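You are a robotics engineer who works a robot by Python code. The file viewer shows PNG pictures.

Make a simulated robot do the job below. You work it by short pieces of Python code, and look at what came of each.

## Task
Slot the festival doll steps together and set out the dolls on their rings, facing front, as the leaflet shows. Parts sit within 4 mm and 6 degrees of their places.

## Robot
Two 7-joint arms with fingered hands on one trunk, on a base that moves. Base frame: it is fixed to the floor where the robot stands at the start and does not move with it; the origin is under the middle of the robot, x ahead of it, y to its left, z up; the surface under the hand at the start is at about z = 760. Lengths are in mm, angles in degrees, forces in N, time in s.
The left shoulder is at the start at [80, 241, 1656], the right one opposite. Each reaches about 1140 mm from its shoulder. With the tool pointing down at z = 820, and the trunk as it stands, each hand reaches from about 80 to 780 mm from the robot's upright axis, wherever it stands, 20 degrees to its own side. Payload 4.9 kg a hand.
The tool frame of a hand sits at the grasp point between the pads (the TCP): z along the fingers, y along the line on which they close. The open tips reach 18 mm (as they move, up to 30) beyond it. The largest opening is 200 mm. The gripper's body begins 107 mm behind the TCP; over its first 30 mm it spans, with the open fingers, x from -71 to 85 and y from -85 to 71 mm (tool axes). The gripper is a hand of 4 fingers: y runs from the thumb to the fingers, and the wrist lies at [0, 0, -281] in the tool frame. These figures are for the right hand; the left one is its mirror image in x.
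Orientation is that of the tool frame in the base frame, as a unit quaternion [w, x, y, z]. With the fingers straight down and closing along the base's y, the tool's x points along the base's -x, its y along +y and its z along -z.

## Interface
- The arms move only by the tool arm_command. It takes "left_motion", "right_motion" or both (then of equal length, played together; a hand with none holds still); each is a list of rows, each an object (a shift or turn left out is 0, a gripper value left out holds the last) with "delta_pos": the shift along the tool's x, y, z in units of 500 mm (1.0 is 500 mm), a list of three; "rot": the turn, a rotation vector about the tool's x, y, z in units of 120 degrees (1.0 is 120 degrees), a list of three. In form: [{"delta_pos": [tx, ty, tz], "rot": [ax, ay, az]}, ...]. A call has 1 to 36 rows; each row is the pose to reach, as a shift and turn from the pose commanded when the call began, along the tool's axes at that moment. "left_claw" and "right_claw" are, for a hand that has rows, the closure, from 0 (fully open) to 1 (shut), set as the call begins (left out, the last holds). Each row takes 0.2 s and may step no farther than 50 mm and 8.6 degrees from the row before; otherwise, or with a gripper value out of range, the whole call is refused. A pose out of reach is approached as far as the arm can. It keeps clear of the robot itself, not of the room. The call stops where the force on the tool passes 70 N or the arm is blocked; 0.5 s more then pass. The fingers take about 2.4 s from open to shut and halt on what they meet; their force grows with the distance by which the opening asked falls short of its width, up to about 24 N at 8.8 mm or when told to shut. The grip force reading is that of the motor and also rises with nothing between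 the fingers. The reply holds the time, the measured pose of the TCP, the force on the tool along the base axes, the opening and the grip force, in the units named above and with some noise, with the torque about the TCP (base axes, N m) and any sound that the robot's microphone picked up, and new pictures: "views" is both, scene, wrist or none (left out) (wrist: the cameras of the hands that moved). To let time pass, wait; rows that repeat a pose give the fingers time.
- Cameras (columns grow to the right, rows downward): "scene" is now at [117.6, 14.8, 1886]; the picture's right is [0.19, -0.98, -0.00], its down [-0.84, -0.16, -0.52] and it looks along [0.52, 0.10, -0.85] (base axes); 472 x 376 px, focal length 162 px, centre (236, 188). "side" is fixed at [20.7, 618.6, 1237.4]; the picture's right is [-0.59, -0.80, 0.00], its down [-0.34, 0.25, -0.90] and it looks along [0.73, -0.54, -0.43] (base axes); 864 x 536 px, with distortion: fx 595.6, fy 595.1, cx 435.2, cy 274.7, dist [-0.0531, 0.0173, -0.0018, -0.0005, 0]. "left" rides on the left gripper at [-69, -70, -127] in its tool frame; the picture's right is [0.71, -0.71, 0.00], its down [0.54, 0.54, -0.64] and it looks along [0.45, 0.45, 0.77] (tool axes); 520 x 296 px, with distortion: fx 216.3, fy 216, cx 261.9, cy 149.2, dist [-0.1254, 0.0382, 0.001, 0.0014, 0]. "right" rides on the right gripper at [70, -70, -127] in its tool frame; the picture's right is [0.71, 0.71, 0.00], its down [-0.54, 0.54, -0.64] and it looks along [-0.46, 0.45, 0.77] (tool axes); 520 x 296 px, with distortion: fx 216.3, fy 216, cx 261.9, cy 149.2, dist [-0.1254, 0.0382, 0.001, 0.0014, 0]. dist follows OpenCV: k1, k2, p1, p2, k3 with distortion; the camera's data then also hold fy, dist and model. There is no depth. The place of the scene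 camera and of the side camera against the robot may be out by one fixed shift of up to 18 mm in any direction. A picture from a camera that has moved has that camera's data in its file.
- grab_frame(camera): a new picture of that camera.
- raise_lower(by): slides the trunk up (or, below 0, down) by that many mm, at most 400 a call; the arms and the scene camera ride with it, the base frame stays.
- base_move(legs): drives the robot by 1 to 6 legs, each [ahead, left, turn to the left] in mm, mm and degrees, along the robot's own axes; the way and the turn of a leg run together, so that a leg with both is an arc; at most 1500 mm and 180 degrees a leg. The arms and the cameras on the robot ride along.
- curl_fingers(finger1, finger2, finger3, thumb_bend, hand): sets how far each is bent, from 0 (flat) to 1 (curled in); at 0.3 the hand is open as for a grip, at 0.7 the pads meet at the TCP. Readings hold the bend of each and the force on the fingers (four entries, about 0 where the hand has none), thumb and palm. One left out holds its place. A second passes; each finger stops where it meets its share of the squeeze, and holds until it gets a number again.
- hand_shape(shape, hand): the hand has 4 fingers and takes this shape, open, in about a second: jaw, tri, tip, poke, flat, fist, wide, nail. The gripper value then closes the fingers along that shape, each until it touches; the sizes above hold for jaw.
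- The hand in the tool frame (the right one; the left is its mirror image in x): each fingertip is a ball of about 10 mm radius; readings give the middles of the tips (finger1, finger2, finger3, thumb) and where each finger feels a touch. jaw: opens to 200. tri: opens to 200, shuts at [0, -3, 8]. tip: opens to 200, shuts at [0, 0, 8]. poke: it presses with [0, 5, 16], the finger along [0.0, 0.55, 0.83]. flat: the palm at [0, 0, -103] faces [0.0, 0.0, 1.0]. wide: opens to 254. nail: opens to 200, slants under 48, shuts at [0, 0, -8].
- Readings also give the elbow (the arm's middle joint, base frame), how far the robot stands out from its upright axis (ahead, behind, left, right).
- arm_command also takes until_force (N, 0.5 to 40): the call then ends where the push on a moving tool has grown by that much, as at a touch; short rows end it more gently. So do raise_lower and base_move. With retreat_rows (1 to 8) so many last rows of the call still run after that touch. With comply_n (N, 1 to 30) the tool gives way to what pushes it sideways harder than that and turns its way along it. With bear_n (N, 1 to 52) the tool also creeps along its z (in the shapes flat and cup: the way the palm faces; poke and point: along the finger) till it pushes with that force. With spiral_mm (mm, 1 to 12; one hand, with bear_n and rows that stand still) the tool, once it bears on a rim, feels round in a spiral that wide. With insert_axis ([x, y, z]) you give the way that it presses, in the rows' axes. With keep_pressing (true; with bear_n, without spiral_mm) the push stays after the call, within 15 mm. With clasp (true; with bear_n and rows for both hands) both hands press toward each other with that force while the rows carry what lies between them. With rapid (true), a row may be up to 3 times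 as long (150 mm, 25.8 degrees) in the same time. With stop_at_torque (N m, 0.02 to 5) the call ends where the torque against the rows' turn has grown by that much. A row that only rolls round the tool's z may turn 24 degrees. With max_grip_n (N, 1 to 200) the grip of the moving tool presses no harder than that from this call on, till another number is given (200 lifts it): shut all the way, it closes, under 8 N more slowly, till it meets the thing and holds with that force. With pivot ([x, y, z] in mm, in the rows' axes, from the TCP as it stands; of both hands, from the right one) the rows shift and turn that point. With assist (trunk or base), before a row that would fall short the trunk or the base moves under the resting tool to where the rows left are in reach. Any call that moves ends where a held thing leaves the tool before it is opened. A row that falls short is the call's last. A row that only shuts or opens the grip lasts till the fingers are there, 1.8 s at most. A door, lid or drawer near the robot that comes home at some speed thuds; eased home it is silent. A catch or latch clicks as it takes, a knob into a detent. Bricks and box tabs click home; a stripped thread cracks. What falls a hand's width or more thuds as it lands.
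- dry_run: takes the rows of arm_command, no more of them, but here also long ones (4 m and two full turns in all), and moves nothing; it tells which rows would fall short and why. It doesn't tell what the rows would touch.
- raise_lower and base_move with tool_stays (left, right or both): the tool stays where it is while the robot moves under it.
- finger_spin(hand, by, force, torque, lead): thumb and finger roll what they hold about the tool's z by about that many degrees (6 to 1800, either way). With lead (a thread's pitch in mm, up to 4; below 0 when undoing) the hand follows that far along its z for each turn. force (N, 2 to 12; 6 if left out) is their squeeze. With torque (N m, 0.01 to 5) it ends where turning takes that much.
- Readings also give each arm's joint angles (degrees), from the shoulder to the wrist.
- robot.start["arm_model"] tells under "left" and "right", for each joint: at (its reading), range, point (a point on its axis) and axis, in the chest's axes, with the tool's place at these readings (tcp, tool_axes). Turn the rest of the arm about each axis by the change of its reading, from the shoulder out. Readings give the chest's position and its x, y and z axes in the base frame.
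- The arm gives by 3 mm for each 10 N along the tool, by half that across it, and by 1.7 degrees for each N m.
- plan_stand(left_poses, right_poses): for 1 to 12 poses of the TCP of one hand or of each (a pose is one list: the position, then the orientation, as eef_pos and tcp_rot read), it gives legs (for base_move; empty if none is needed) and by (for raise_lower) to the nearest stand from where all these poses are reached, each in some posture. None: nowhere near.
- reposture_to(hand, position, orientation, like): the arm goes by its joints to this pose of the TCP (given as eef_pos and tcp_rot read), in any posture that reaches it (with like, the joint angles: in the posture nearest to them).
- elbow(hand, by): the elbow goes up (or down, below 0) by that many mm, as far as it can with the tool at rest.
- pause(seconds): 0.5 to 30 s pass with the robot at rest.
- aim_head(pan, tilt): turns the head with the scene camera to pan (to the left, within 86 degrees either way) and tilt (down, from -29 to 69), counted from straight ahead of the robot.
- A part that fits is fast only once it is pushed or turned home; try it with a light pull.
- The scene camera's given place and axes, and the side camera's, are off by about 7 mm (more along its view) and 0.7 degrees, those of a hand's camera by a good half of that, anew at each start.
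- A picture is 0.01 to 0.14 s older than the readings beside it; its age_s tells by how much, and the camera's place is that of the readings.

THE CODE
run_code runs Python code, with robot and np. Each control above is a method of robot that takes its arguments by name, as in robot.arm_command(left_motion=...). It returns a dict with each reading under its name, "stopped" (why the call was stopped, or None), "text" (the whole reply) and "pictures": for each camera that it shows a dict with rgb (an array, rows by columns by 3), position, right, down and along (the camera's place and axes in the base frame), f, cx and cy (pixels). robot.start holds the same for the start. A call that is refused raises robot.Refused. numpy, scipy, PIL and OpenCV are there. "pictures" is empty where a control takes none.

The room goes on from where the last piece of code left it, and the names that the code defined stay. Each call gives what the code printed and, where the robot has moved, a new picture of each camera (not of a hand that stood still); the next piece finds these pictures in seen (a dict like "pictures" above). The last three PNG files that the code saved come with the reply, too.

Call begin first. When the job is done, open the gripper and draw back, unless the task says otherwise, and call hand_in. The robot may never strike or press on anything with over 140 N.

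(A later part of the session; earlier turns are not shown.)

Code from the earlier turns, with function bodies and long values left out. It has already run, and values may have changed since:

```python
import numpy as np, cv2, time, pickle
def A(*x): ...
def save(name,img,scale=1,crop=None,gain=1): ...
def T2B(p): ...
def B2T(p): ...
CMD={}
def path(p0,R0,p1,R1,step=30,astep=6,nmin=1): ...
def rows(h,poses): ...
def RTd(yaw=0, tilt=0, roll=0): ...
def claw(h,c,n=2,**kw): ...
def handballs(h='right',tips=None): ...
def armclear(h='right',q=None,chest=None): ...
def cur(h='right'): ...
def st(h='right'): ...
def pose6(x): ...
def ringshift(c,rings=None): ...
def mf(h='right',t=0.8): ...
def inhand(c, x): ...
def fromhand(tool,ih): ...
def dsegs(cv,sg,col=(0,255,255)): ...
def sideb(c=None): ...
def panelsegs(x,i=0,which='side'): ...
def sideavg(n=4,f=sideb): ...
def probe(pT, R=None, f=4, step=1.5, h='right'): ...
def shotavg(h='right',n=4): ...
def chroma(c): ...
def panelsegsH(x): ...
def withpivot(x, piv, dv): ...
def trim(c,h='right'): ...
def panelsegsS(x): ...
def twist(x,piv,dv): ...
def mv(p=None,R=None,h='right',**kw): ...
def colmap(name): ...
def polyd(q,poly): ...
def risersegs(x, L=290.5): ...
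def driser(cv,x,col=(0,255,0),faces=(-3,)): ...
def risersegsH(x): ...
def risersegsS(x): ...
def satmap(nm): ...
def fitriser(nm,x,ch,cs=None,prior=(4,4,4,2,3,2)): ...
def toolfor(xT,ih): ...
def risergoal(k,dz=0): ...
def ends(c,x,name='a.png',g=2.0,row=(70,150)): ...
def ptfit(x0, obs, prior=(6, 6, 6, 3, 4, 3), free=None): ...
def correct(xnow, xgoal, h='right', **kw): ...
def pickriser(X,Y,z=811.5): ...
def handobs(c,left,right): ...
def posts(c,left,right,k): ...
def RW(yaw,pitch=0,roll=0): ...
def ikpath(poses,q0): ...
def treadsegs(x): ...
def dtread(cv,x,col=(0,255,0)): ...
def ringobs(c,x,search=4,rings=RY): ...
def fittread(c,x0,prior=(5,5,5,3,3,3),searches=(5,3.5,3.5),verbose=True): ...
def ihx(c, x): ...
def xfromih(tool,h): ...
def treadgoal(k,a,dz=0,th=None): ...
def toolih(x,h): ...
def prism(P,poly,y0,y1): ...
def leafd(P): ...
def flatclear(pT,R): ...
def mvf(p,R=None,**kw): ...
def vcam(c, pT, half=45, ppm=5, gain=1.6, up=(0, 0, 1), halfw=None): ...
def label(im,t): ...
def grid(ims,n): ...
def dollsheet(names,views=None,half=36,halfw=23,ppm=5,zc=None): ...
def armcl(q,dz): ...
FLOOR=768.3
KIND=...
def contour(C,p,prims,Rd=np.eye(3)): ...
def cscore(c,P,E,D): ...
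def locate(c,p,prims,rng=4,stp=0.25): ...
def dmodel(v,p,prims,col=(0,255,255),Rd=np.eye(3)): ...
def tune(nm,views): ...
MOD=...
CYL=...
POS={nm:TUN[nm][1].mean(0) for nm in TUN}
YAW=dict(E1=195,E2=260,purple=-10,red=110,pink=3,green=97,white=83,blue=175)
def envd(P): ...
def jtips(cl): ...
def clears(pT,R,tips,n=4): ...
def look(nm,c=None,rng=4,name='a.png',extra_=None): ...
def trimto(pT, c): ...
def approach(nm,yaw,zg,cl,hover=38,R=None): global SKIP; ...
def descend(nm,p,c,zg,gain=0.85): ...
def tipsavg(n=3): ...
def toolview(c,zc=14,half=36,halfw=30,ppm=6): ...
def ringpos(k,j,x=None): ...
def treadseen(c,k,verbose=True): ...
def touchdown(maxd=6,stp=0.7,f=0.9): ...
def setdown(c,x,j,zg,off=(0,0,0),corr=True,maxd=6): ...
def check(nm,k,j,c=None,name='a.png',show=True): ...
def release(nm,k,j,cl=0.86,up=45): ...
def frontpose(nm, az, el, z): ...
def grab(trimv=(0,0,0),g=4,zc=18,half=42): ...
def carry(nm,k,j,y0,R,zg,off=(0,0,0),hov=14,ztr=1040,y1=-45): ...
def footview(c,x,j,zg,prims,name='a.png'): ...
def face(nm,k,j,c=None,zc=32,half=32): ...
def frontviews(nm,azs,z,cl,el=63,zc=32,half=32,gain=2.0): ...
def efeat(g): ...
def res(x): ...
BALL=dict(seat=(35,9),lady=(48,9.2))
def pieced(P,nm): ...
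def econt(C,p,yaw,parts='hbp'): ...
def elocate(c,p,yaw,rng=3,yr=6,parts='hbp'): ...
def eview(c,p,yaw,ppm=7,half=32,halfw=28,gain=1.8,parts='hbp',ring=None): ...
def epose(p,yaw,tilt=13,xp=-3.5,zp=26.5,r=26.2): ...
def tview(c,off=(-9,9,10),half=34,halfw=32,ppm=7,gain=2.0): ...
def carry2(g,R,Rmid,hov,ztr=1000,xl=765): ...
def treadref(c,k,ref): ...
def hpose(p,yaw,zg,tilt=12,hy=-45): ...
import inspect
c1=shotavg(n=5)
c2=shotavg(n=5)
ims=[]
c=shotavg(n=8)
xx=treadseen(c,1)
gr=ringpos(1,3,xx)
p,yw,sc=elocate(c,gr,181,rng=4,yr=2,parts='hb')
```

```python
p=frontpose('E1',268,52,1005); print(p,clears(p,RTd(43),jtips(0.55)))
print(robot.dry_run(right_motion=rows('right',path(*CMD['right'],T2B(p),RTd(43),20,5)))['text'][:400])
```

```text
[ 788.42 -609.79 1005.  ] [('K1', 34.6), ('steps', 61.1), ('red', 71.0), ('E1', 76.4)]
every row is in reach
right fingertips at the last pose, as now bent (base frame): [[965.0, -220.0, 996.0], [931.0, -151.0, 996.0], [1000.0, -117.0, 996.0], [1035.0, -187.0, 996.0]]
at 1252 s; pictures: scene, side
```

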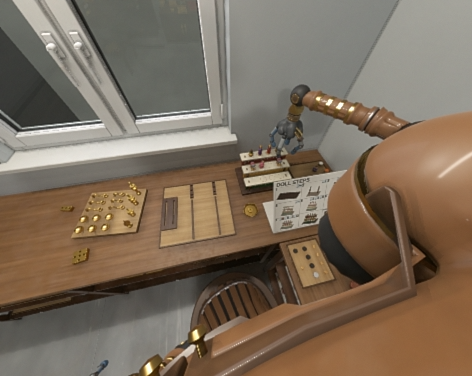

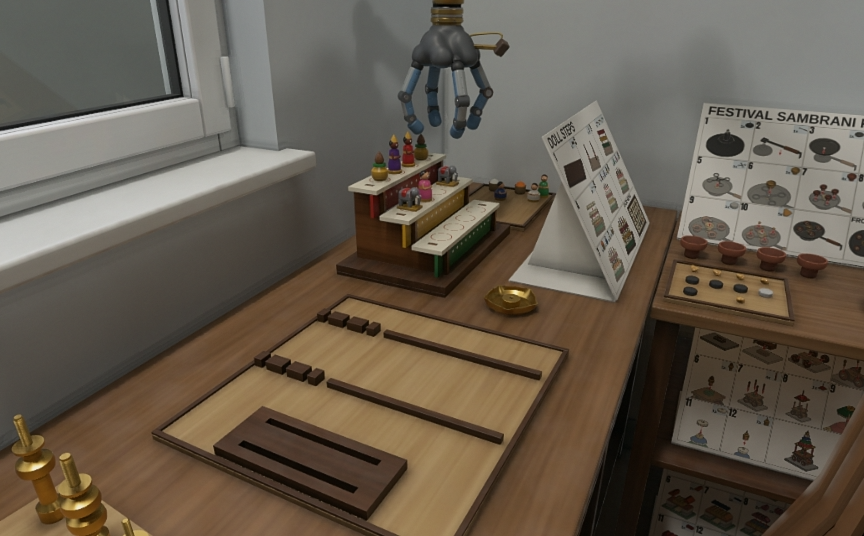

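```python
mv(A(790,-640,1010),step=15,marg=4)
mv(A(790,-630,985),RTd(43),step=15,astep=5,marg=4); st()
c=shotavg(n=10); gr=ringpos(1,3)
v=vcam(c,gr+A(0,0,10),36,11,halfw=42,gain=1.5); print(v['az']%360,v['el'])
save('a.png',v['im'])
```

```text
right t=1258.0 T=[ 788.58 -630.97  983.7 ] F_T=[-0.76 -0.16  0.5 ] w=89.8 gf=0.0 J=[87.7, 83.2, -98.2, 87.5, 83.5, -81.6, -114.6] elbT=[ 388.56 -720.22 1330.2 ] stop=None
   cmd [ 790. -630.  985.] tips [[53.8, -0.1, 8.0], [0.5, 54.5, 7.3], [-54.6, 0.0, 8.1], [0.0, -55.1, 8.1]] ff [0.1, 0.1, 0.0, 0.0, 0.0, 0.0] tq [-0.01 -0.02  0.04] {'right_touch': [None, [-3.9, 18.3, 6.3], [-20.5, 4.4, 7.2], None]}
268.48491293298343 48.77130914960017
at 1259 s; pictures: scene, right, side, a.png
```

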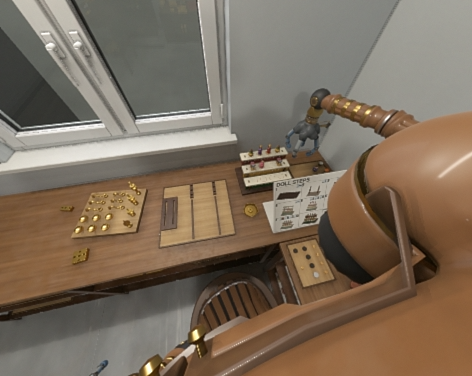

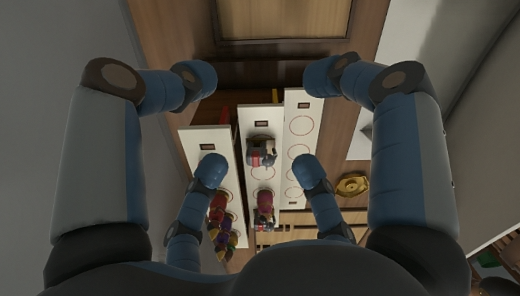

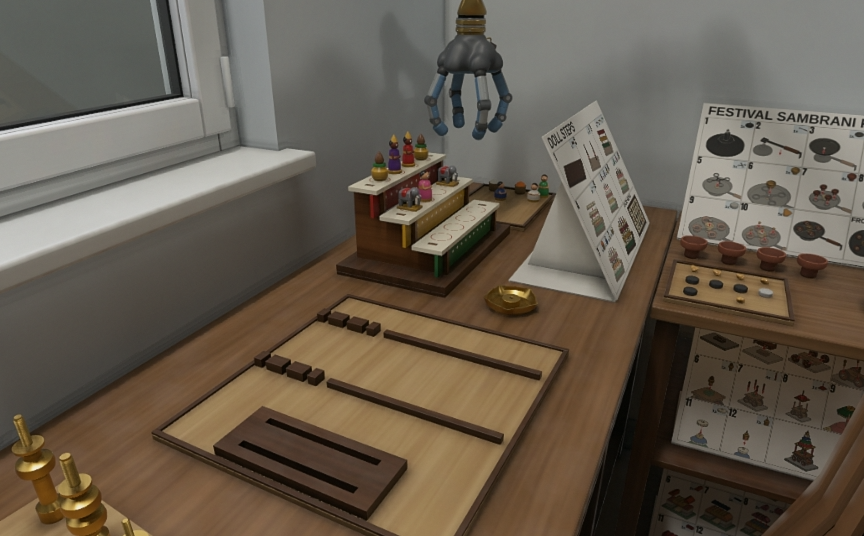

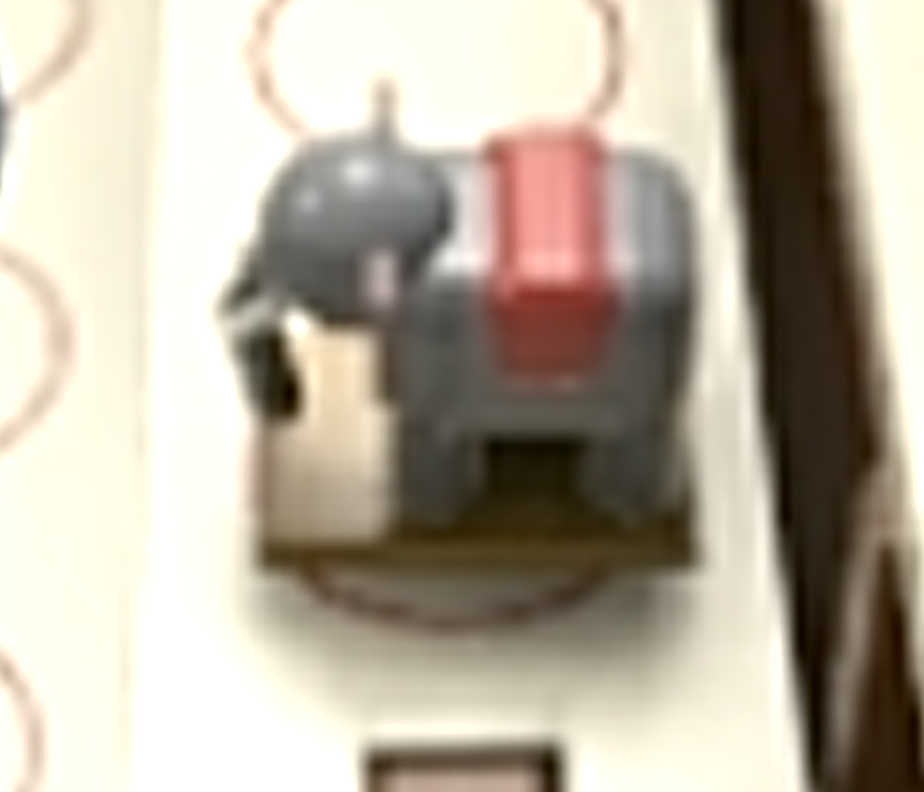

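```python
POS['E1']=ringpos(1,3)+A(2,0,0)
SKIP={'green'}
for tl in (12,16,20,24,28):
    g,R=hpose(POS['green'],97,47.5,tl); g2,R2=hpose(ringpos(1,2),180,47.5,tl)
    print(tl,'pick',clears(g,R,jtips(0.86),5),'\n    place',clears(g2,R2,jtips(0.87),5))
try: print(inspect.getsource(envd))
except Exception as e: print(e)
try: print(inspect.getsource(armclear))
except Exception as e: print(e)
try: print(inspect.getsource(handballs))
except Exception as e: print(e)
```

```text
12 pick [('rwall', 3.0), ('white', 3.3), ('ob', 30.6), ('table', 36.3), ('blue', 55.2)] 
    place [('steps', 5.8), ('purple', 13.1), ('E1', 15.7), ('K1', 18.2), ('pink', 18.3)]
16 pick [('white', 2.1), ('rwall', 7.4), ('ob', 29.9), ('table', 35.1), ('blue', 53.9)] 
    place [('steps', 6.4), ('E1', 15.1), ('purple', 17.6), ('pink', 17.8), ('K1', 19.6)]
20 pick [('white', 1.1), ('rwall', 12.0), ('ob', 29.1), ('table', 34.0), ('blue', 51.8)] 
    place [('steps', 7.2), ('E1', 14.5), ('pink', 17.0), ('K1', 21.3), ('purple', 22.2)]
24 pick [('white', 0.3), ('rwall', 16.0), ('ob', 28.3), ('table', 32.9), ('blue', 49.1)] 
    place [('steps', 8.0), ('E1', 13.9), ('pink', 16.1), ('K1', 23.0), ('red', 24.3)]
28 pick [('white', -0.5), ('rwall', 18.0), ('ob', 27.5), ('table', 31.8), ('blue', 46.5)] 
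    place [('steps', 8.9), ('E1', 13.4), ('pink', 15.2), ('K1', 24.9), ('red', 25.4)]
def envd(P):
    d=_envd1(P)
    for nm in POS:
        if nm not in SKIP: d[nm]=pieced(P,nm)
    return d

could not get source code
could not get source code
at 1259 s; pictures: none, as the robot has not moved
```

```python
SKIP=set()
mv(A(780,-690,1000),RTd(-45),step=20,astep=6)
g,R=hpose(POS['green'],97,47.5,18)
mv(A(750,-770,980),R,step=20,astep=6); st()
claw('right',0.8,5,quiet=True)
mv(g+A(10,25,90),step=15,marg=5); st()
mv(g+A(0,0,45),step=10,marg=5); st()
c=shotavg(n=8)
p,sc=locate(c,POS['green'],MOD[KIND['green']]); print(p,sc,p-POS['green'])
pw,sc=locate(c,POS['white'],MOD[KIND['white']]); print(pw,sc,pw-POS['white'])
v=vcam(c,p+A(0,0,30),36,10,halfw=26,gain=2.2); im0=label(v['im'].copy(),'az %.1f el %.1f'%(v['az'],v['el'])); dmodel(v,p,MOD[KIND['green']])
save('a.png',np.hstack([im0,v['im']]))
```

```text
right t=1265.3 T=[ 750.11 -772.13  979.2 ] F_T=[-0.89  0.25 -0.1 ] w=89.8 gf=0.0 J=[95.7, 78.3, -95.6, 89.9, 60.2, -86.6, 52.5] elbT=[ 327.5  -736.23 1296.  ] stop=None
   cmd [ 750. -770.  980.] tips [[53.8, -0.1, 8.0], [0.5, 54.5, 7.3], [-54.6, 0.0, 8.1], [0.0, -55.1, 8.1]] ff [0.1, 0.0, 0.0, 0.0, 0.0, 0.0] tq [-0.03 -0.01  0.  ] {'right_touch': [None, [-3.9, 18.3, 6.3], [-20.5, 4.4, 7.2], None]}
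right t=1269.5 T=[ 694.64 -861.33  912.2 ] F_T=[-0.67  0.02  0.3 ] w=39.9 gf=0.0 J=[102.6, 75.0, -99.0, 83.6, 57.4, -78.4, 42.6] elbT=[ 277.09 -741.36 1264.8 ] stop=None
   cmd [ 693.91 -860.24  913.12] tips [[29.5, 0.0, 8.0], [0.2, 29.2, 7.8], [-28.6, 0.3, 7.9], [-0.3, -30.7, 8.0]] ff [0.0, 0.0, 0.1, 0.0, 0.1, 0.0] tq [ 0.01 -0.02  0.  ] {'right_touch': [None, [-3.9, 18.3, 6.3], [-20.5, 4.4, 7.2], None]}
right t=1271.0 T=[ 685.66 -885.89  867.1 ] F_T=[-0.09 -0.18 -0.3 ] w=39.9 gf=0.0 J=[102.5, 72.2, -100.7, 77.9, 55.7, -73.8, 39.4] elbT=[ 274.16 -734.94 1244.7 ] stop=None
   cmd [ 683.91 -885.24  868.12] tips [[29.5, 0.0, 8.0], [0.2, 29.2, 7.8], [-28.6, 0.3, 7.9], [-0.3, -30.7, 8.0]] ff [0.0, 0.0, 0.0, 0.0, 0.1, 0.0] tq [0.   0.   0.03] {'right_touch': [None, [-3.9, 18.3, 6.3], [-20.5, 4.4, 7.2], None]}
[ 684.45 -885.1   768.3 ] 1.4600583 [0.25 2.5  0.  ]
[ 695.98 -840.39  768.3 ] 1.4213593 [-0.25  1.75  0.  ]
at 1272 s; pictures: scene, right, side, a.png
```

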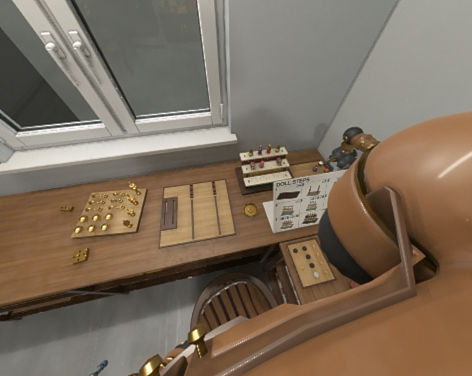

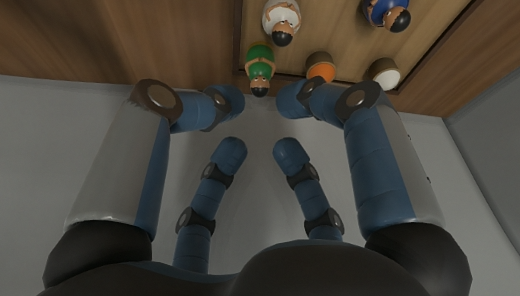

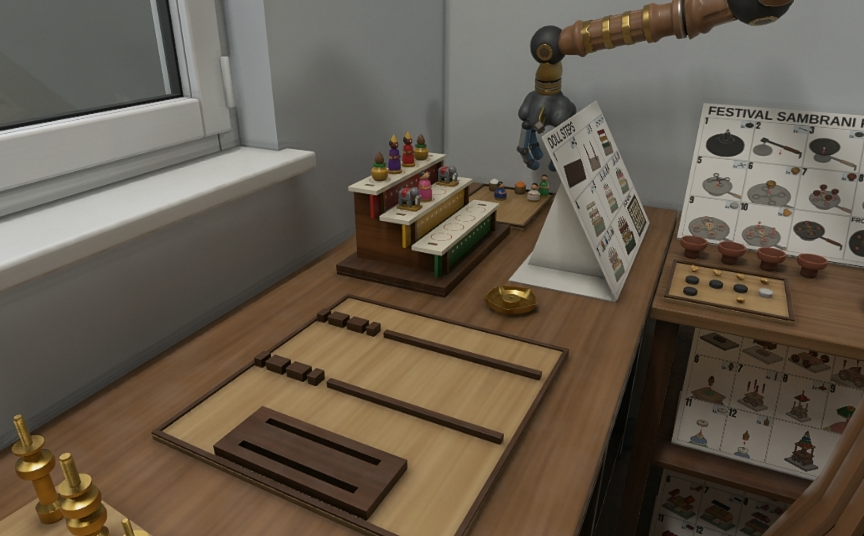

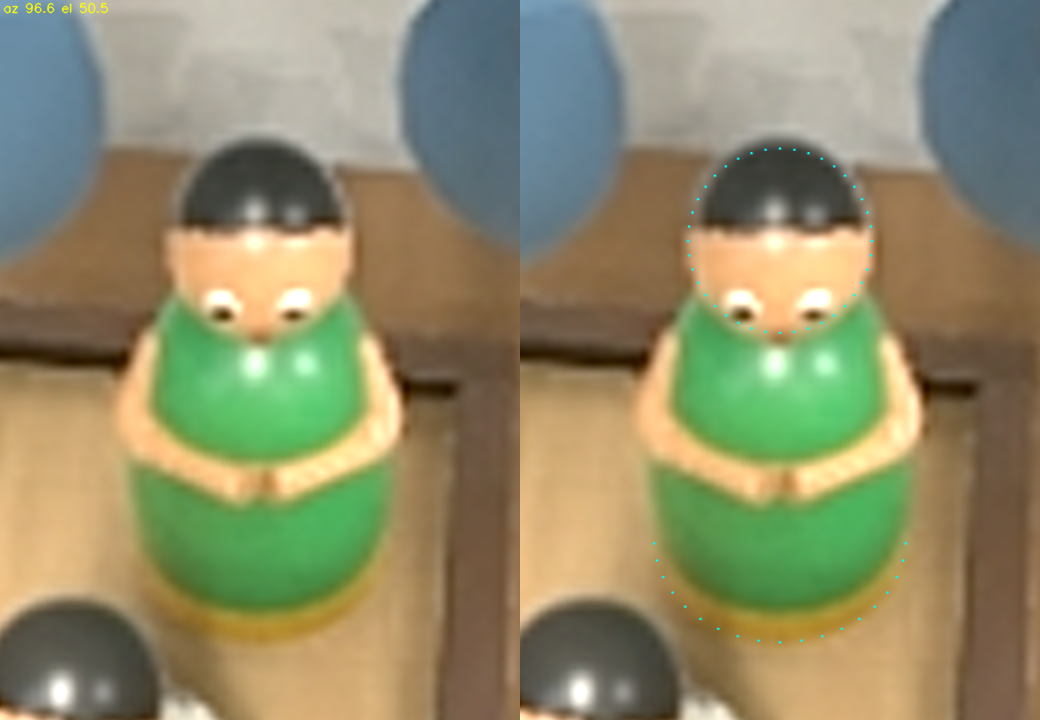

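```python
POS['green']=p; POS['white']=pw; YAW['green']=96.6
C=B2T(c['position'])
for u,vv in [(130,147),(390,168)]:
    P=v['bk'](u,vv); d=P-C; print('wall foot',C+d*(760-C[2])/d[2])
print(CYL,BALL,KIND)
SKIP={'green'}
for tl in (14,18):
  for hy in (-45,-50,-55,-60):
    g,R=hpose(POS['green'],96.6,47.5,tl,hy); g2,R2=hpose(ringpos(1,2),180,47.5,tl,hy)
    print(tl,hy,'pick',clears(g,R,jtips(0.87),2),'place',clears(g2,R2,jtips(0.87),3))
```

```text
wall foot [ 709.8 -951.4  760. ]
wall foot [ 674.6  -951.49  760.  ]
{'K': [(0, 24, 15.3), (24, 31, 12.2), (31, 43, 8.6), (43, 49, 4)], 'crown': [(0, 4, 13.5), (4, 38, 13), (38, 43, 9), (43, 58, 9), (58, 64, 6), (64, 70, 3)], 'lady': [(0, 32, 15), (32, 40, 10)], 'seat': [(0, 17, 16.2), (17, 23, 14), (23, 27, 10)], 'bask': [(0, 19, 15.5), (19, 24, 11), (24, 27, 5)]} {'seat': (35, 9), 'lady': (48, 9.2)} {'K1': 'K', 'K2': 'K', 'purple': 'crown', 'red': 'crown', 'pink': 'lady', 'green': 'lady', 'white': 'seat', 'blue': 'seat', 'wb': 'bask', 'ob': 'bask'}
14 -45 pick [('white', 3.0), ('rwall', 8.6)] place [('steps', 6.1), ('purple', 15.3), ('E1', 15.4)]
14 -50 pick [('white', 5.3), ('rwall', 12.0)] place [('steps', 5.0), ('purple', 14.2), ('pink', 15.7)]
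14 -55 pick [('white', 7.8), ('rwall', 11.0)] place [('steps', 4.0), ('pink', 13.1), ('purple', 14.2)]
14 -60 pick [('rwall', 7.8), ('white', 10.5)] place [('steps', 3.2), ('pink', 10.7), ('red', 12.5)]
18 -45 pick [('white', 1.9), ('rwall', 13.1)] place [('steps', 6.8), ('E1', 14.8), ('pink', 17.4)]
18 -50 pick [('white', 4.3), ('rwall', 16.4)] place [('steps', 5.8), ('pink', 15.6), ('E1', 17.0)]
18 -55 pick [('white', 6.9), ('rwall', 15.6)] place [('steps', 4.9), ('pink', 13.1), ('red', 17.4)]
18 -60 pick [('white', 9.6), ('rwall', 12.4)] place [('steps', 4.2), ('pink', 10.7), ('red', 14.1)]
at 1272 s; pictures: none, as the robot has not moved
```

```python
TL,HY=17,-53
g,R=hpose(POS['green'],96.6,47.5,TL,HY)
mv(g+A(0,0,35),R,step=8,marg=3); claw('right',0.865,5,quiet=True)
p,c=look('green',rng=3)
p,c=descend('green',p,c,47.5)
```

```text
green at [ 684.45 -885.6   768.3 ] moved [ 0.  -0.5  0. ] score 1.31 tool [ 685.72 -884.68  857.15]
probe free [ 684.44 -882.86  822.8 ] F [ 0.04 -0.36  0.1 ] tq [-0.02  0.   -0.02] []
green at [ 684.45 -886.6   768.3 ] moved [ 0. -1.  0.] score 1.31 tool [ 684.31 -883.53  822.64]
piece - tips centre [-0.12 -0.84  0.53] tips [[24.2, 0.1, 7.8], [0.1, 23.1, 7.5], [-24.0, 0.6, 7.7], [0.0, -23.2, 7.6]] [0.0, 0.0, 0.0, 0.0, 0.0, 0.0]
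at 1280 s; pictures: scene, right, side, a.png
```

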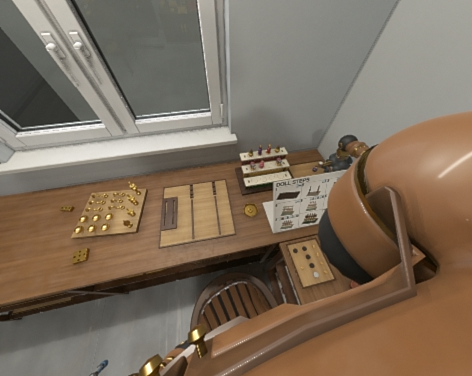

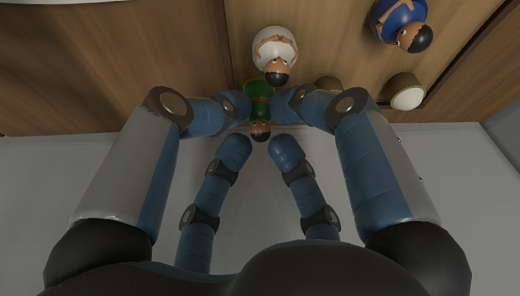

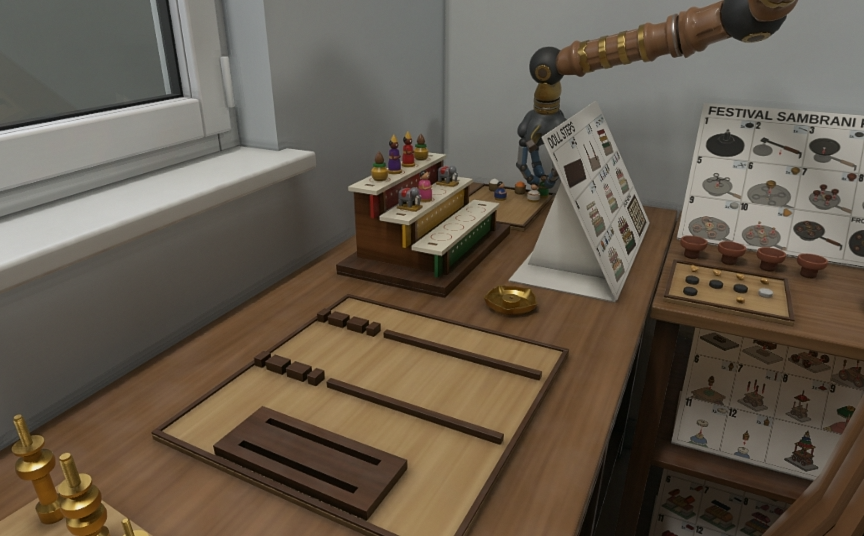

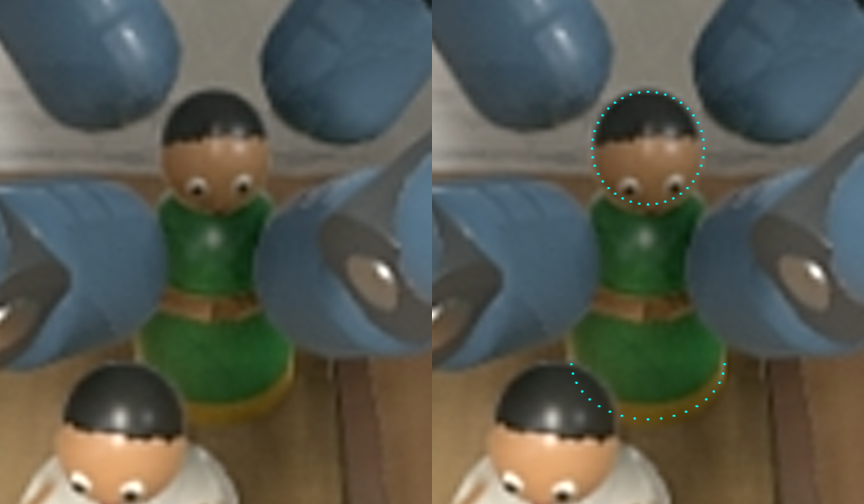

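```python
zt=grab(trimv=(0,-0.3,0.3))
```

```text
arm near (39, 'leaf')
right t=1283.0 T=[ 683.51 -884.18  823.6 ] F_T=[0.63 0.12 0.3 ] w=12.1 gf=3.5 J=[101.3, 68.2, -100.4, 73.3, 53.9, -71.5, 45.5] elbT=[ 288.54 -721.52 1216.7 ] stop=None
   cmd [ 682.89 -882.05  824.06] tips [[17.0, -1.1, 8.2], [0.1, 17.4, 8.9], [-16.7, 0.0, 7.8], [-0.2, -15.1, 8.2]] ff [3.4, 4.4, 3.4, 0.1, 4.2, 0.0] tq [ 0.   -0.01 -0.03] {'right_touch': [[8.7, -0.4, 8.2], [-0.2, 8.5, 7.4], [-8.0, -0.1, 7.5], [0.2, -8.2, 8.4]]}
probe free [ 683.57 -883.65  835.3 ] F [-0.38  0.77 -0.1 ] tq [ 0.   -0.01  0.  ] []
[[17.0, -1.1, 8.2], [0.1, 17.4, 8.9], [-16.7, 0.0, 7.8], [-0.2, -15.1, 8.2]] [3.4, 4.2, 3.3, 0.0, 4.2, 0.0] tool z at grip 823.2132801953396
at 1286 s; pictures: scene, right, side, a.png
```

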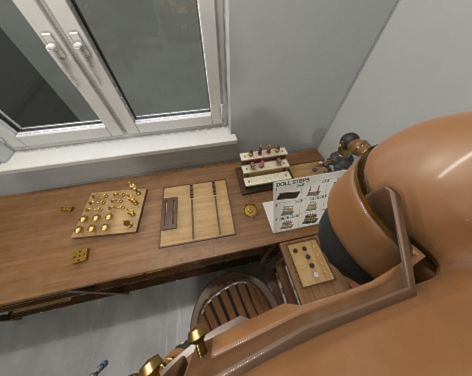

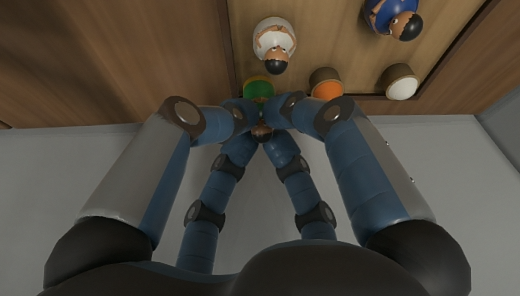

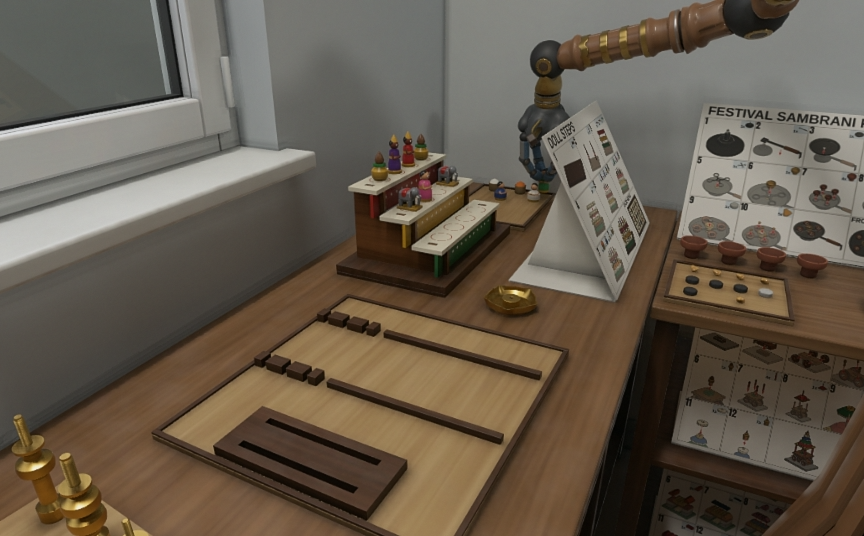

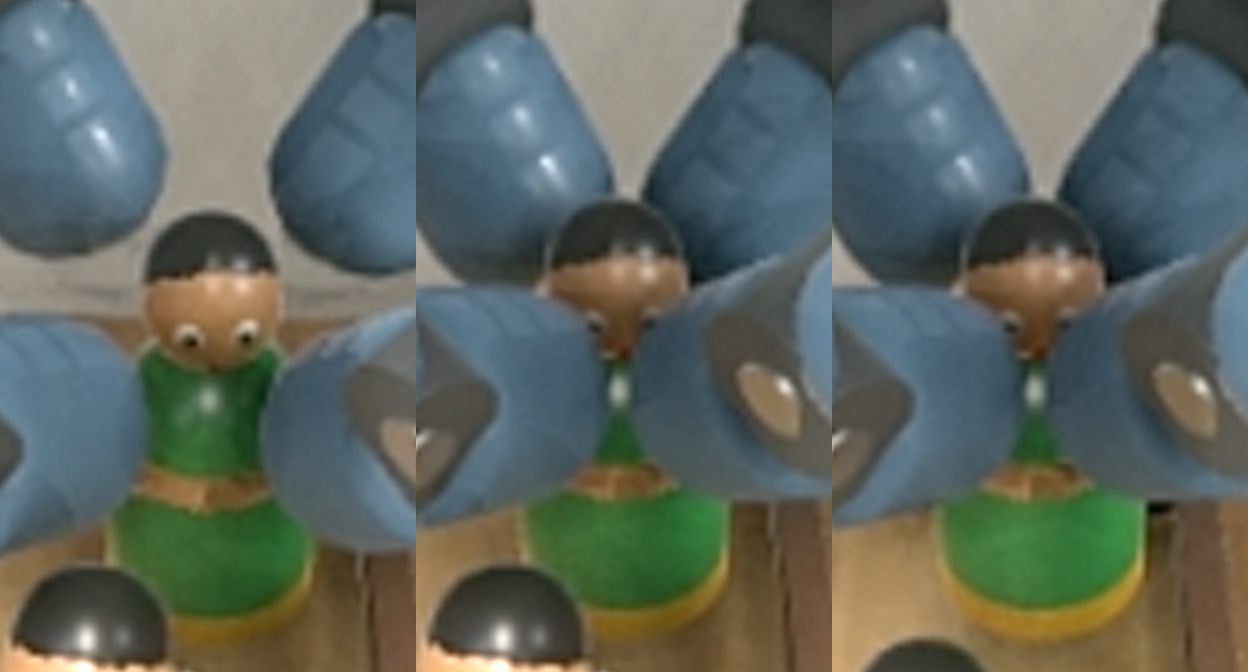

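```python
g,R=hpose(ringpos(1,2),180.1,47.5,TL,HY); Rmid=hpose(ringpos(1,2),140,47.5,TL,HY)[1]
carry2(g,R,Rmid,12)
st()
c=shotavg(n=6); x=treadseen(c,1); x0=treadref(c,1,0); zg=zt-FLOOR
off=footview(c,x0,2,zg,MOD[KIND['green']][:2])
```

```text
right t=1298.6 T=[ 787.   -479.73  944.9 ] F_T=[ 0.17 -0.32  0.7 ] w=14.0 gf=3.6 J=[89.9, 75.4, -102.0, 110.3, 60.4, -71.6, 6.0] elbT=[ 366.73 -714.62 1270.7 ] stop=None
   cmd [ 788.7  -478.15  945.66] tips [[17.3, -0.4, 7.9], [0.5, 16.6, 7.8], [-16.3, -0.4, 8.2], [0.2, -15.3, 7.8]] ff [4.2, 4.0, 3.5, 0.1, 3.6, 0.1] tq [0.01 0.02 0.02] {'right_touch': [[9.4, 0.4, 7.5], [0.4, 8.6, 7.7], [-8.4, -0.4, 6.7], [0.0, -7.7, 7.9]]}
tread [ 790.42 -450.47  878.61    0.1     0.05   -0.07] [21, 34, 41, 25] res 0.07 -0.01
tread [ 728.42 -450.82  832.98    0.18   -0.02    0.03] [0, 0, 18, 30] res 0.04 -0.0
foot - ring [ 4.   -0.25 11.42] foot - tool [  6.66   0.72 -54.91] score 1.39
at 1299 s; pictures: scene, right, side, a.png
```

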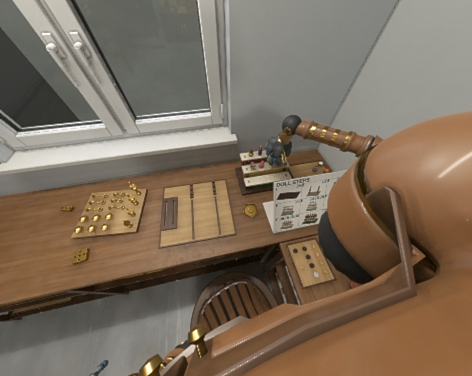

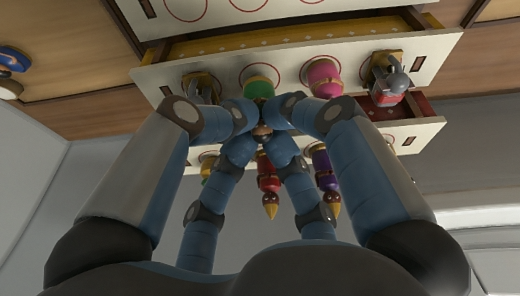

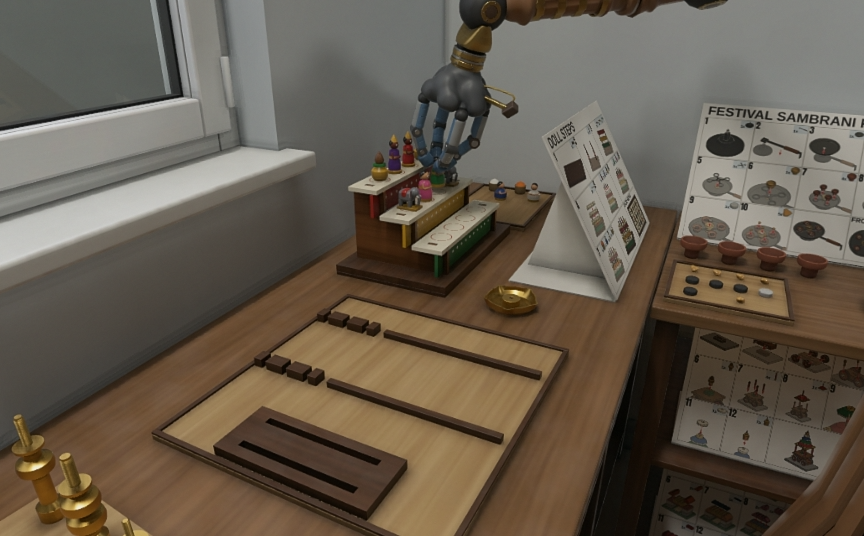

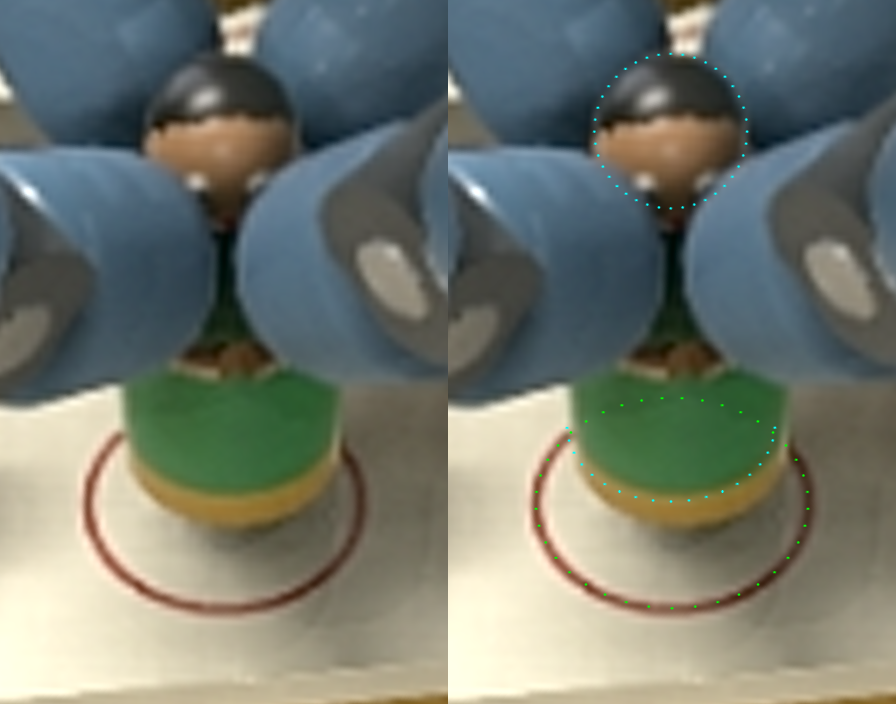

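```python
mv(cur()+A(1.2,1.0,0),check=False)
probe(cur()-A(0,0,10),f=3.5,step=1.5)
touchdown(7)
c=shotavg(n=6); x=treadseen(c,1)
off=footview(c,x,2,zg,MOD[KIND['green']][:2]); st()
```

```text
probe free [ 790.26 -478.07  934.1 ] F [ 0.04 -0.36  0.2 ] tq [-0.03  0.01  0.01] []
touch after 2.8 [np.float64(-0.2), np.float64(0.1), np.float64(0.3), np.float64(1.3)] [-0.33 -0.06  1.35]
tread [ 790.64 -449.69  878.67    0.13   -0.44   -0.11] [24, 34, 41, 20] res 0.07 0.01
foot - ring [ 4.    1.   -1.56] foot - tool [  5.54   0.81 -54.91] score 1.24
right t=1307.4 T=[ 789.49 -476.97  931.8 ] F_T=[-0.48  0.37  0.  ] w=12.7 gf=3.8 J=[89.6, 75.2, -103.0, 109.7, 59.8, -70.6, 6.2] elbT=[ 368.65 -714.85 1267.8 ] stop=None
   cmd [ 789.9  -477.15  932.86] tips [[16.6, 0.2, 8.8], [0.5, 16.8, 8.5], [-16.1, -0.5, 8.2], [-0.1, -15.5, 7.4]] ff [3.5, 4.0, 3.3, 0.1, 3.7, 0.1] tq [-0.   -0.01  0.  ] {'right_touch': [[8.7, 0.2, 6.2], [0.1, 8.9, 7.4], [-8.0, 0.2, 8.7], [-0.2, -7.8, 8.4]]}
at 1307 s; pictures: scene, right, side, a.png
```

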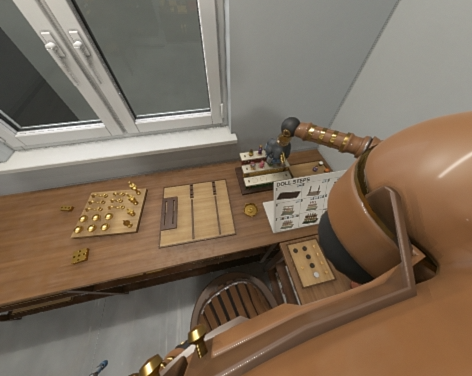

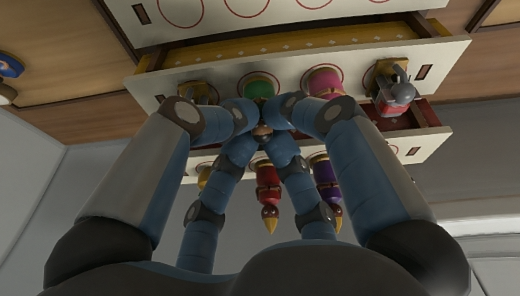

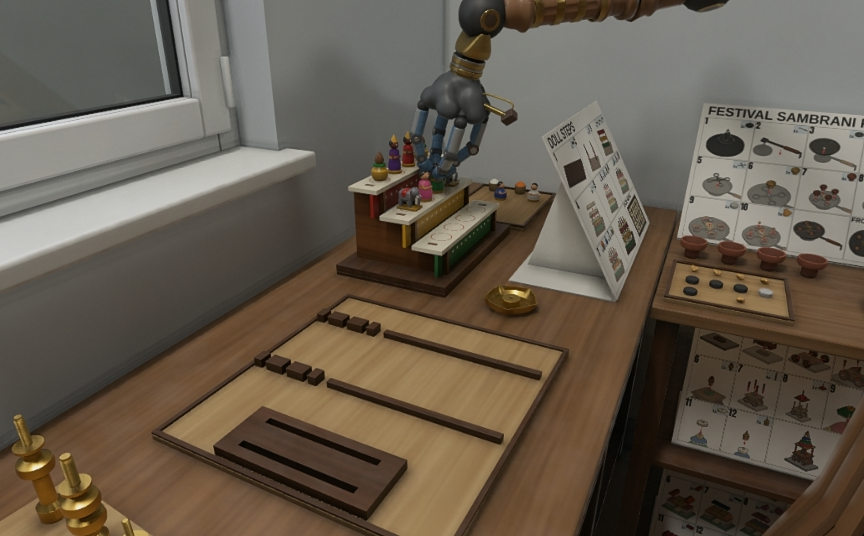

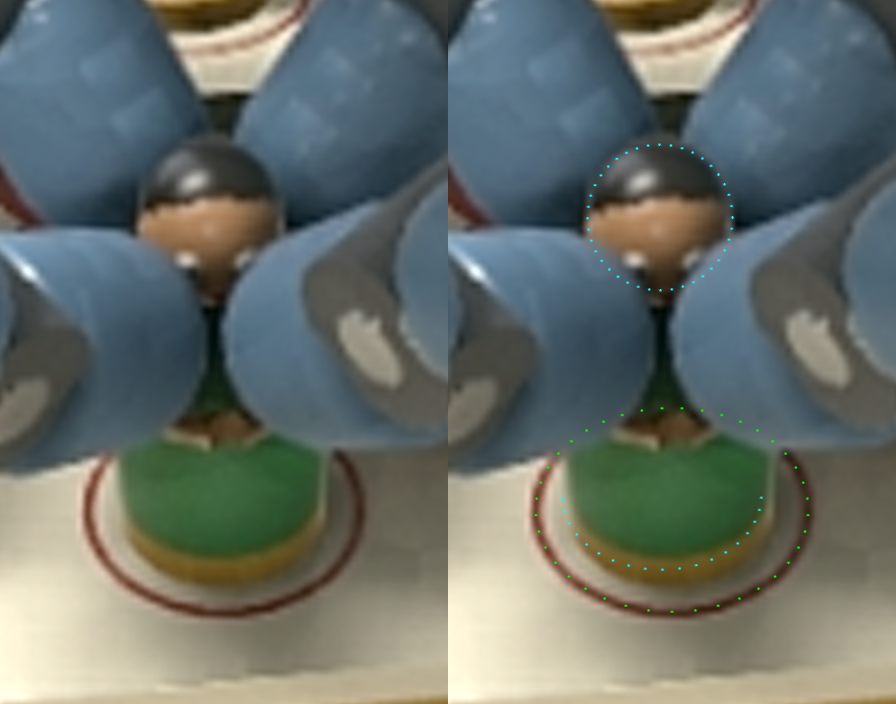

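```python
mv(cur()+A(-0.8,-0.6,-0.4),check=False); print(mf())
release('green',1,2,cl=0.872,up=45); SKIP=set()
gv,Rv=hpose(ringpos(1,2),180,47.5,12)
mv(gv+A(0,0,45),Rv,step=5,marg=3); claw('right',0.8,3,quiet=True)
c=shotavg(n=8)
im1=check('green',1,2,c,show=False); im2=face('green',1,2,c)
save('a.png',im1); save('b.png',im2)
```

```text
[0.01 0.3  0.72]
green off ring [-1.    0.25] score 1.67 az -180 el 55
green off [-1.    0.25] cam az rel. tread 180.0 el 53.9
at 1316 s; pictures: scene, right, side, a.png, b.png
```

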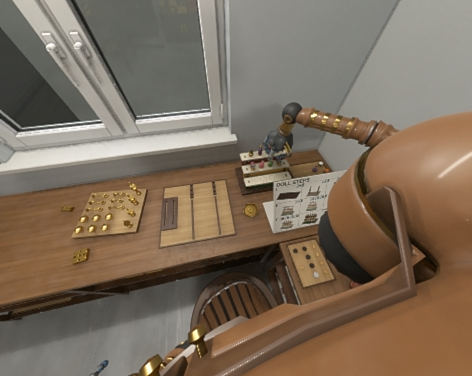

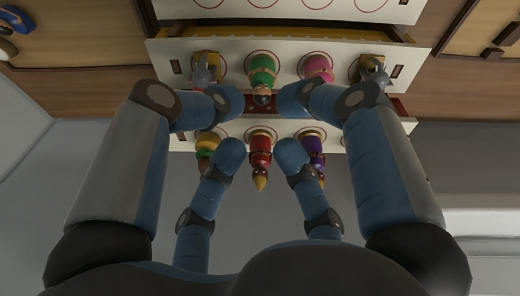

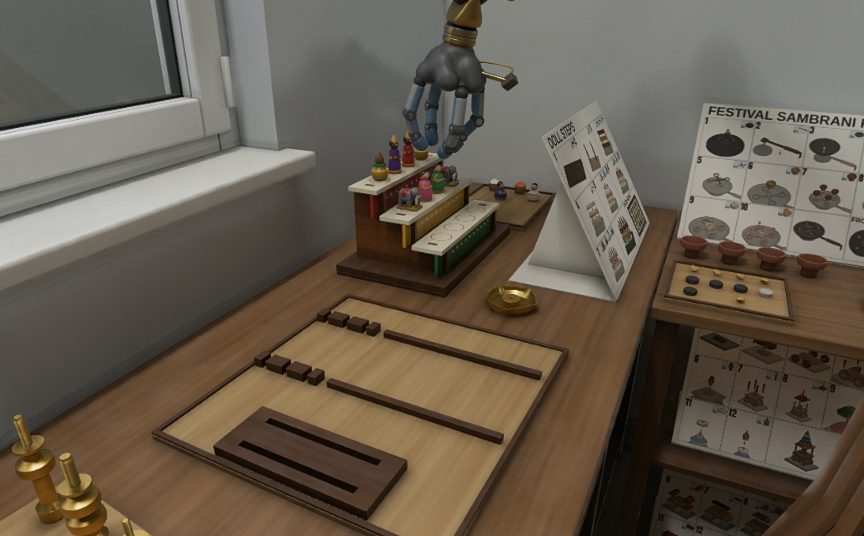

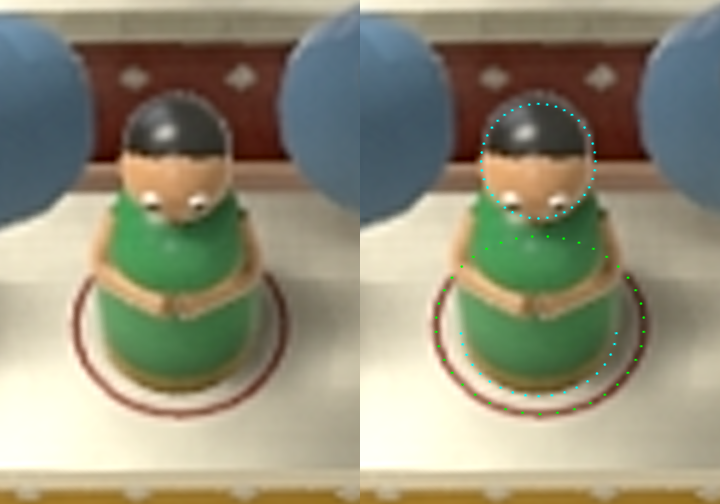

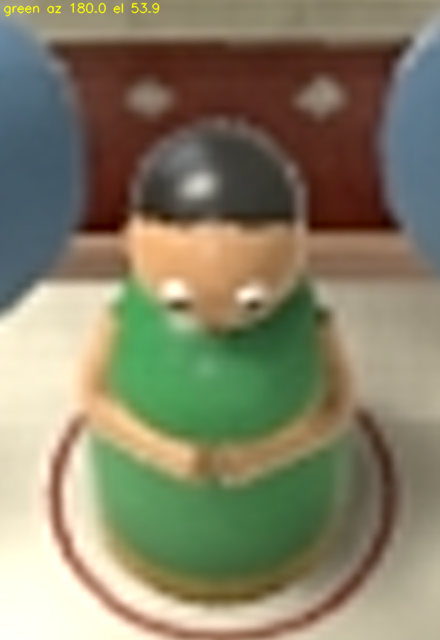

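```python
POS['green']=ringpos(1,2)+A(-1,0.2,0)
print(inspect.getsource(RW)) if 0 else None
SKIP=set()
Bp,Br=handballs('right',jtips(0.87)); 
print(np.round(np.c_[Bp,Br][:14],1), len(Bp))
for j in (0,3):
  for hy in (-135,45):
    for tl in (10,15,20,25):
        g,R=hpose(ringpos(0,j),180,15.5,tl,hy); print('bask',j,hy,tl,clears(g,R,jtips(0.87),3),clears(g,R,jtips(0.84),1))
for j in (1,2):
  for hy in (-45,-135,45):
    for tl in (5,12,18,24):
        g,R=hpose(ringpos(0,j),180,35,tl,hy); print('seat',j,hy,tl,clears(g,R,jtips(0.93),3),clears(g,R,jtips(0.88),1))
```

```text
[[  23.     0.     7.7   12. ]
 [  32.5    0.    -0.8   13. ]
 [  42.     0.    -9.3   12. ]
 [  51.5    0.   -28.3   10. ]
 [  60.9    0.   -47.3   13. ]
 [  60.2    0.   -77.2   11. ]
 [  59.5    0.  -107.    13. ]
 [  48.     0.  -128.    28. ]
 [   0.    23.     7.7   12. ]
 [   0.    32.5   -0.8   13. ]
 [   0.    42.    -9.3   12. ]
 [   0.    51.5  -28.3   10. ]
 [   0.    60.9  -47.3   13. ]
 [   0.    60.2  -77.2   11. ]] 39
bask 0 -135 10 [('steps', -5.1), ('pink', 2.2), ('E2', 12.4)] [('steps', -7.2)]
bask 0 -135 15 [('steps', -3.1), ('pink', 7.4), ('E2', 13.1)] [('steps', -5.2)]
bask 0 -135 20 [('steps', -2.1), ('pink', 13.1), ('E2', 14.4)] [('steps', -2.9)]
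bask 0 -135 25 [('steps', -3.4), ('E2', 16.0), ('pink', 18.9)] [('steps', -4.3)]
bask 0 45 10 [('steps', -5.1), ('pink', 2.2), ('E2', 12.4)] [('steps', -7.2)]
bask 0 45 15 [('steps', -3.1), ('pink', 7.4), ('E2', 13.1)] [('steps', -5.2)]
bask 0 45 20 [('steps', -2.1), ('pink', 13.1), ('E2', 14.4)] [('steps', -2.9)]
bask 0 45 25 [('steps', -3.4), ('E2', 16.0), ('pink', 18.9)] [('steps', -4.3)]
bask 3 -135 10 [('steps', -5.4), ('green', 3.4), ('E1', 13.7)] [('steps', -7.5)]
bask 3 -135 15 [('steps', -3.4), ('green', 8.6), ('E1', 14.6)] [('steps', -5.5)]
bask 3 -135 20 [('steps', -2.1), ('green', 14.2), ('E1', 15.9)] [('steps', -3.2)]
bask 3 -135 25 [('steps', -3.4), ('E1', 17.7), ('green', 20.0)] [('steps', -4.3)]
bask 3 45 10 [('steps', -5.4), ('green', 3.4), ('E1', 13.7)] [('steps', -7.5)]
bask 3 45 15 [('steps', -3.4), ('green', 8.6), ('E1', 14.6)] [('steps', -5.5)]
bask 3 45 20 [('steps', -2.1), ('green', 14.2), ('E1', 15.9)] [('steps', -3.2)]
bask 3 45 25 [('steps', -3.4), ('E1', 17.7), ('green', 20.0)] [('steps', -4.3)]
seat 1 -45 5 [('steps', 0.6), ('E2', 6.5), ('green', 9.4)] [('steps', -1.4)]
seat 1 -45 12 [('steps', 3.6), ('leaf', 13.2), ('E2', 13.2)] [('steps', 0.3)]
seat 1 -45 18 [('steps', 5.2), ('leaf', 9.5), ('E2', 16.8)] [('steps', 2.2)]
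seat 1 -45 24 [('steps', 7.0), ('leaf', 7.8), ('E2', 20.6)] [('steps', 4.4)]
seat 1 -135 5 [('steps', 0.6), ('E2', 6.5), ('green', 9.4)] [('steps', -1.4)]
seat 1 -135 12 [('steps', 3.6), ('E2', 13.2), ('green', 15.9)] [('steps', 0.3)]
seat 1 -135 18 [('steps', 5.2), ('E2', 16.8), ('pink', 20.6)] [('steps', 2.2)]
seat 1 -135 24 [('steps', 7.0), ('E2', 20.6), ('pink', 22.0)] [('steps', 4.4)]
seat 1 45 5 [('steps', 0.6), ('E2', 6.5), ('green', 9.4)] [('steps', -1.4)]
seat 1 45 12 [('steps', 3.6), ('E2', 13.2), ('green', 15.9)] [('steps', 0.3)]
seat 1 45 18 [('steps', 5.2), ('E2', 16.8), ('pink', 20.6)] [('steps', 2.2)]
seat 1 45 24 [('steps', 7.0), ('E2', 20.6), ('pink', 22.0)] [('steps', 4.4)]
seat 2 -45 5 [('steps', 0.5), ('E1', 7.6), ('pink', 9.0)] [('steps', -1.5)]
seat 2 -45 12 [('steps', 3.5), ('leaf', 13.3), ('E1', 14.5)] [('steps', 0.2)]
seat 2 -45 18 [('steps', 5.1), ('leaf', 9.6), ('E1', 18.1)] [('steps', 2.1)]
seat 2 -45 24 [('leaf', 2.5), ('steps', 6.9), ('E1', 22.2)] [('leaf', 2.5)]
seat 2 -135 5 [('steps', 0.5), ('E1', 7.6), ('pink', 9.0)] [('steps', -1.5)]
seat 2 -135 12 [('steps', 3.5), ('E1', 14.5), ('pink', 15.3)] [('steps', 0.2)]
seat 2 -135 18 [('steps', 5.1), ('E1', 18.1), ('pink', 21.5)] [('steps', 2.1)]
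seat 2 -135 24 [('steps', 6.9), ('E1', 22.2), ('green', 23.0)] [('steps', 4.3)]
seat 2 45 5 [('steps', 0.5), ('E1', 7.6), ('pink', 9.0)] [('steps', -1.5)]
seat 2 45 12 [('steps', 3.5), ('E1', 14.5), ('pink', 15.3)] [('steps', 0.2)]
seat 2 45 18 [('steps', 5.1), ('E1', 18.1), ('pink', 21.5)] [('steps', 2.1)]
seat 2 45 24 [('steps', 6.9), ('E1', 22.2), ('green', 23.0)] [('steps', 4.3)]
at 1316 s; pictures: none, as the robot has not moved
```

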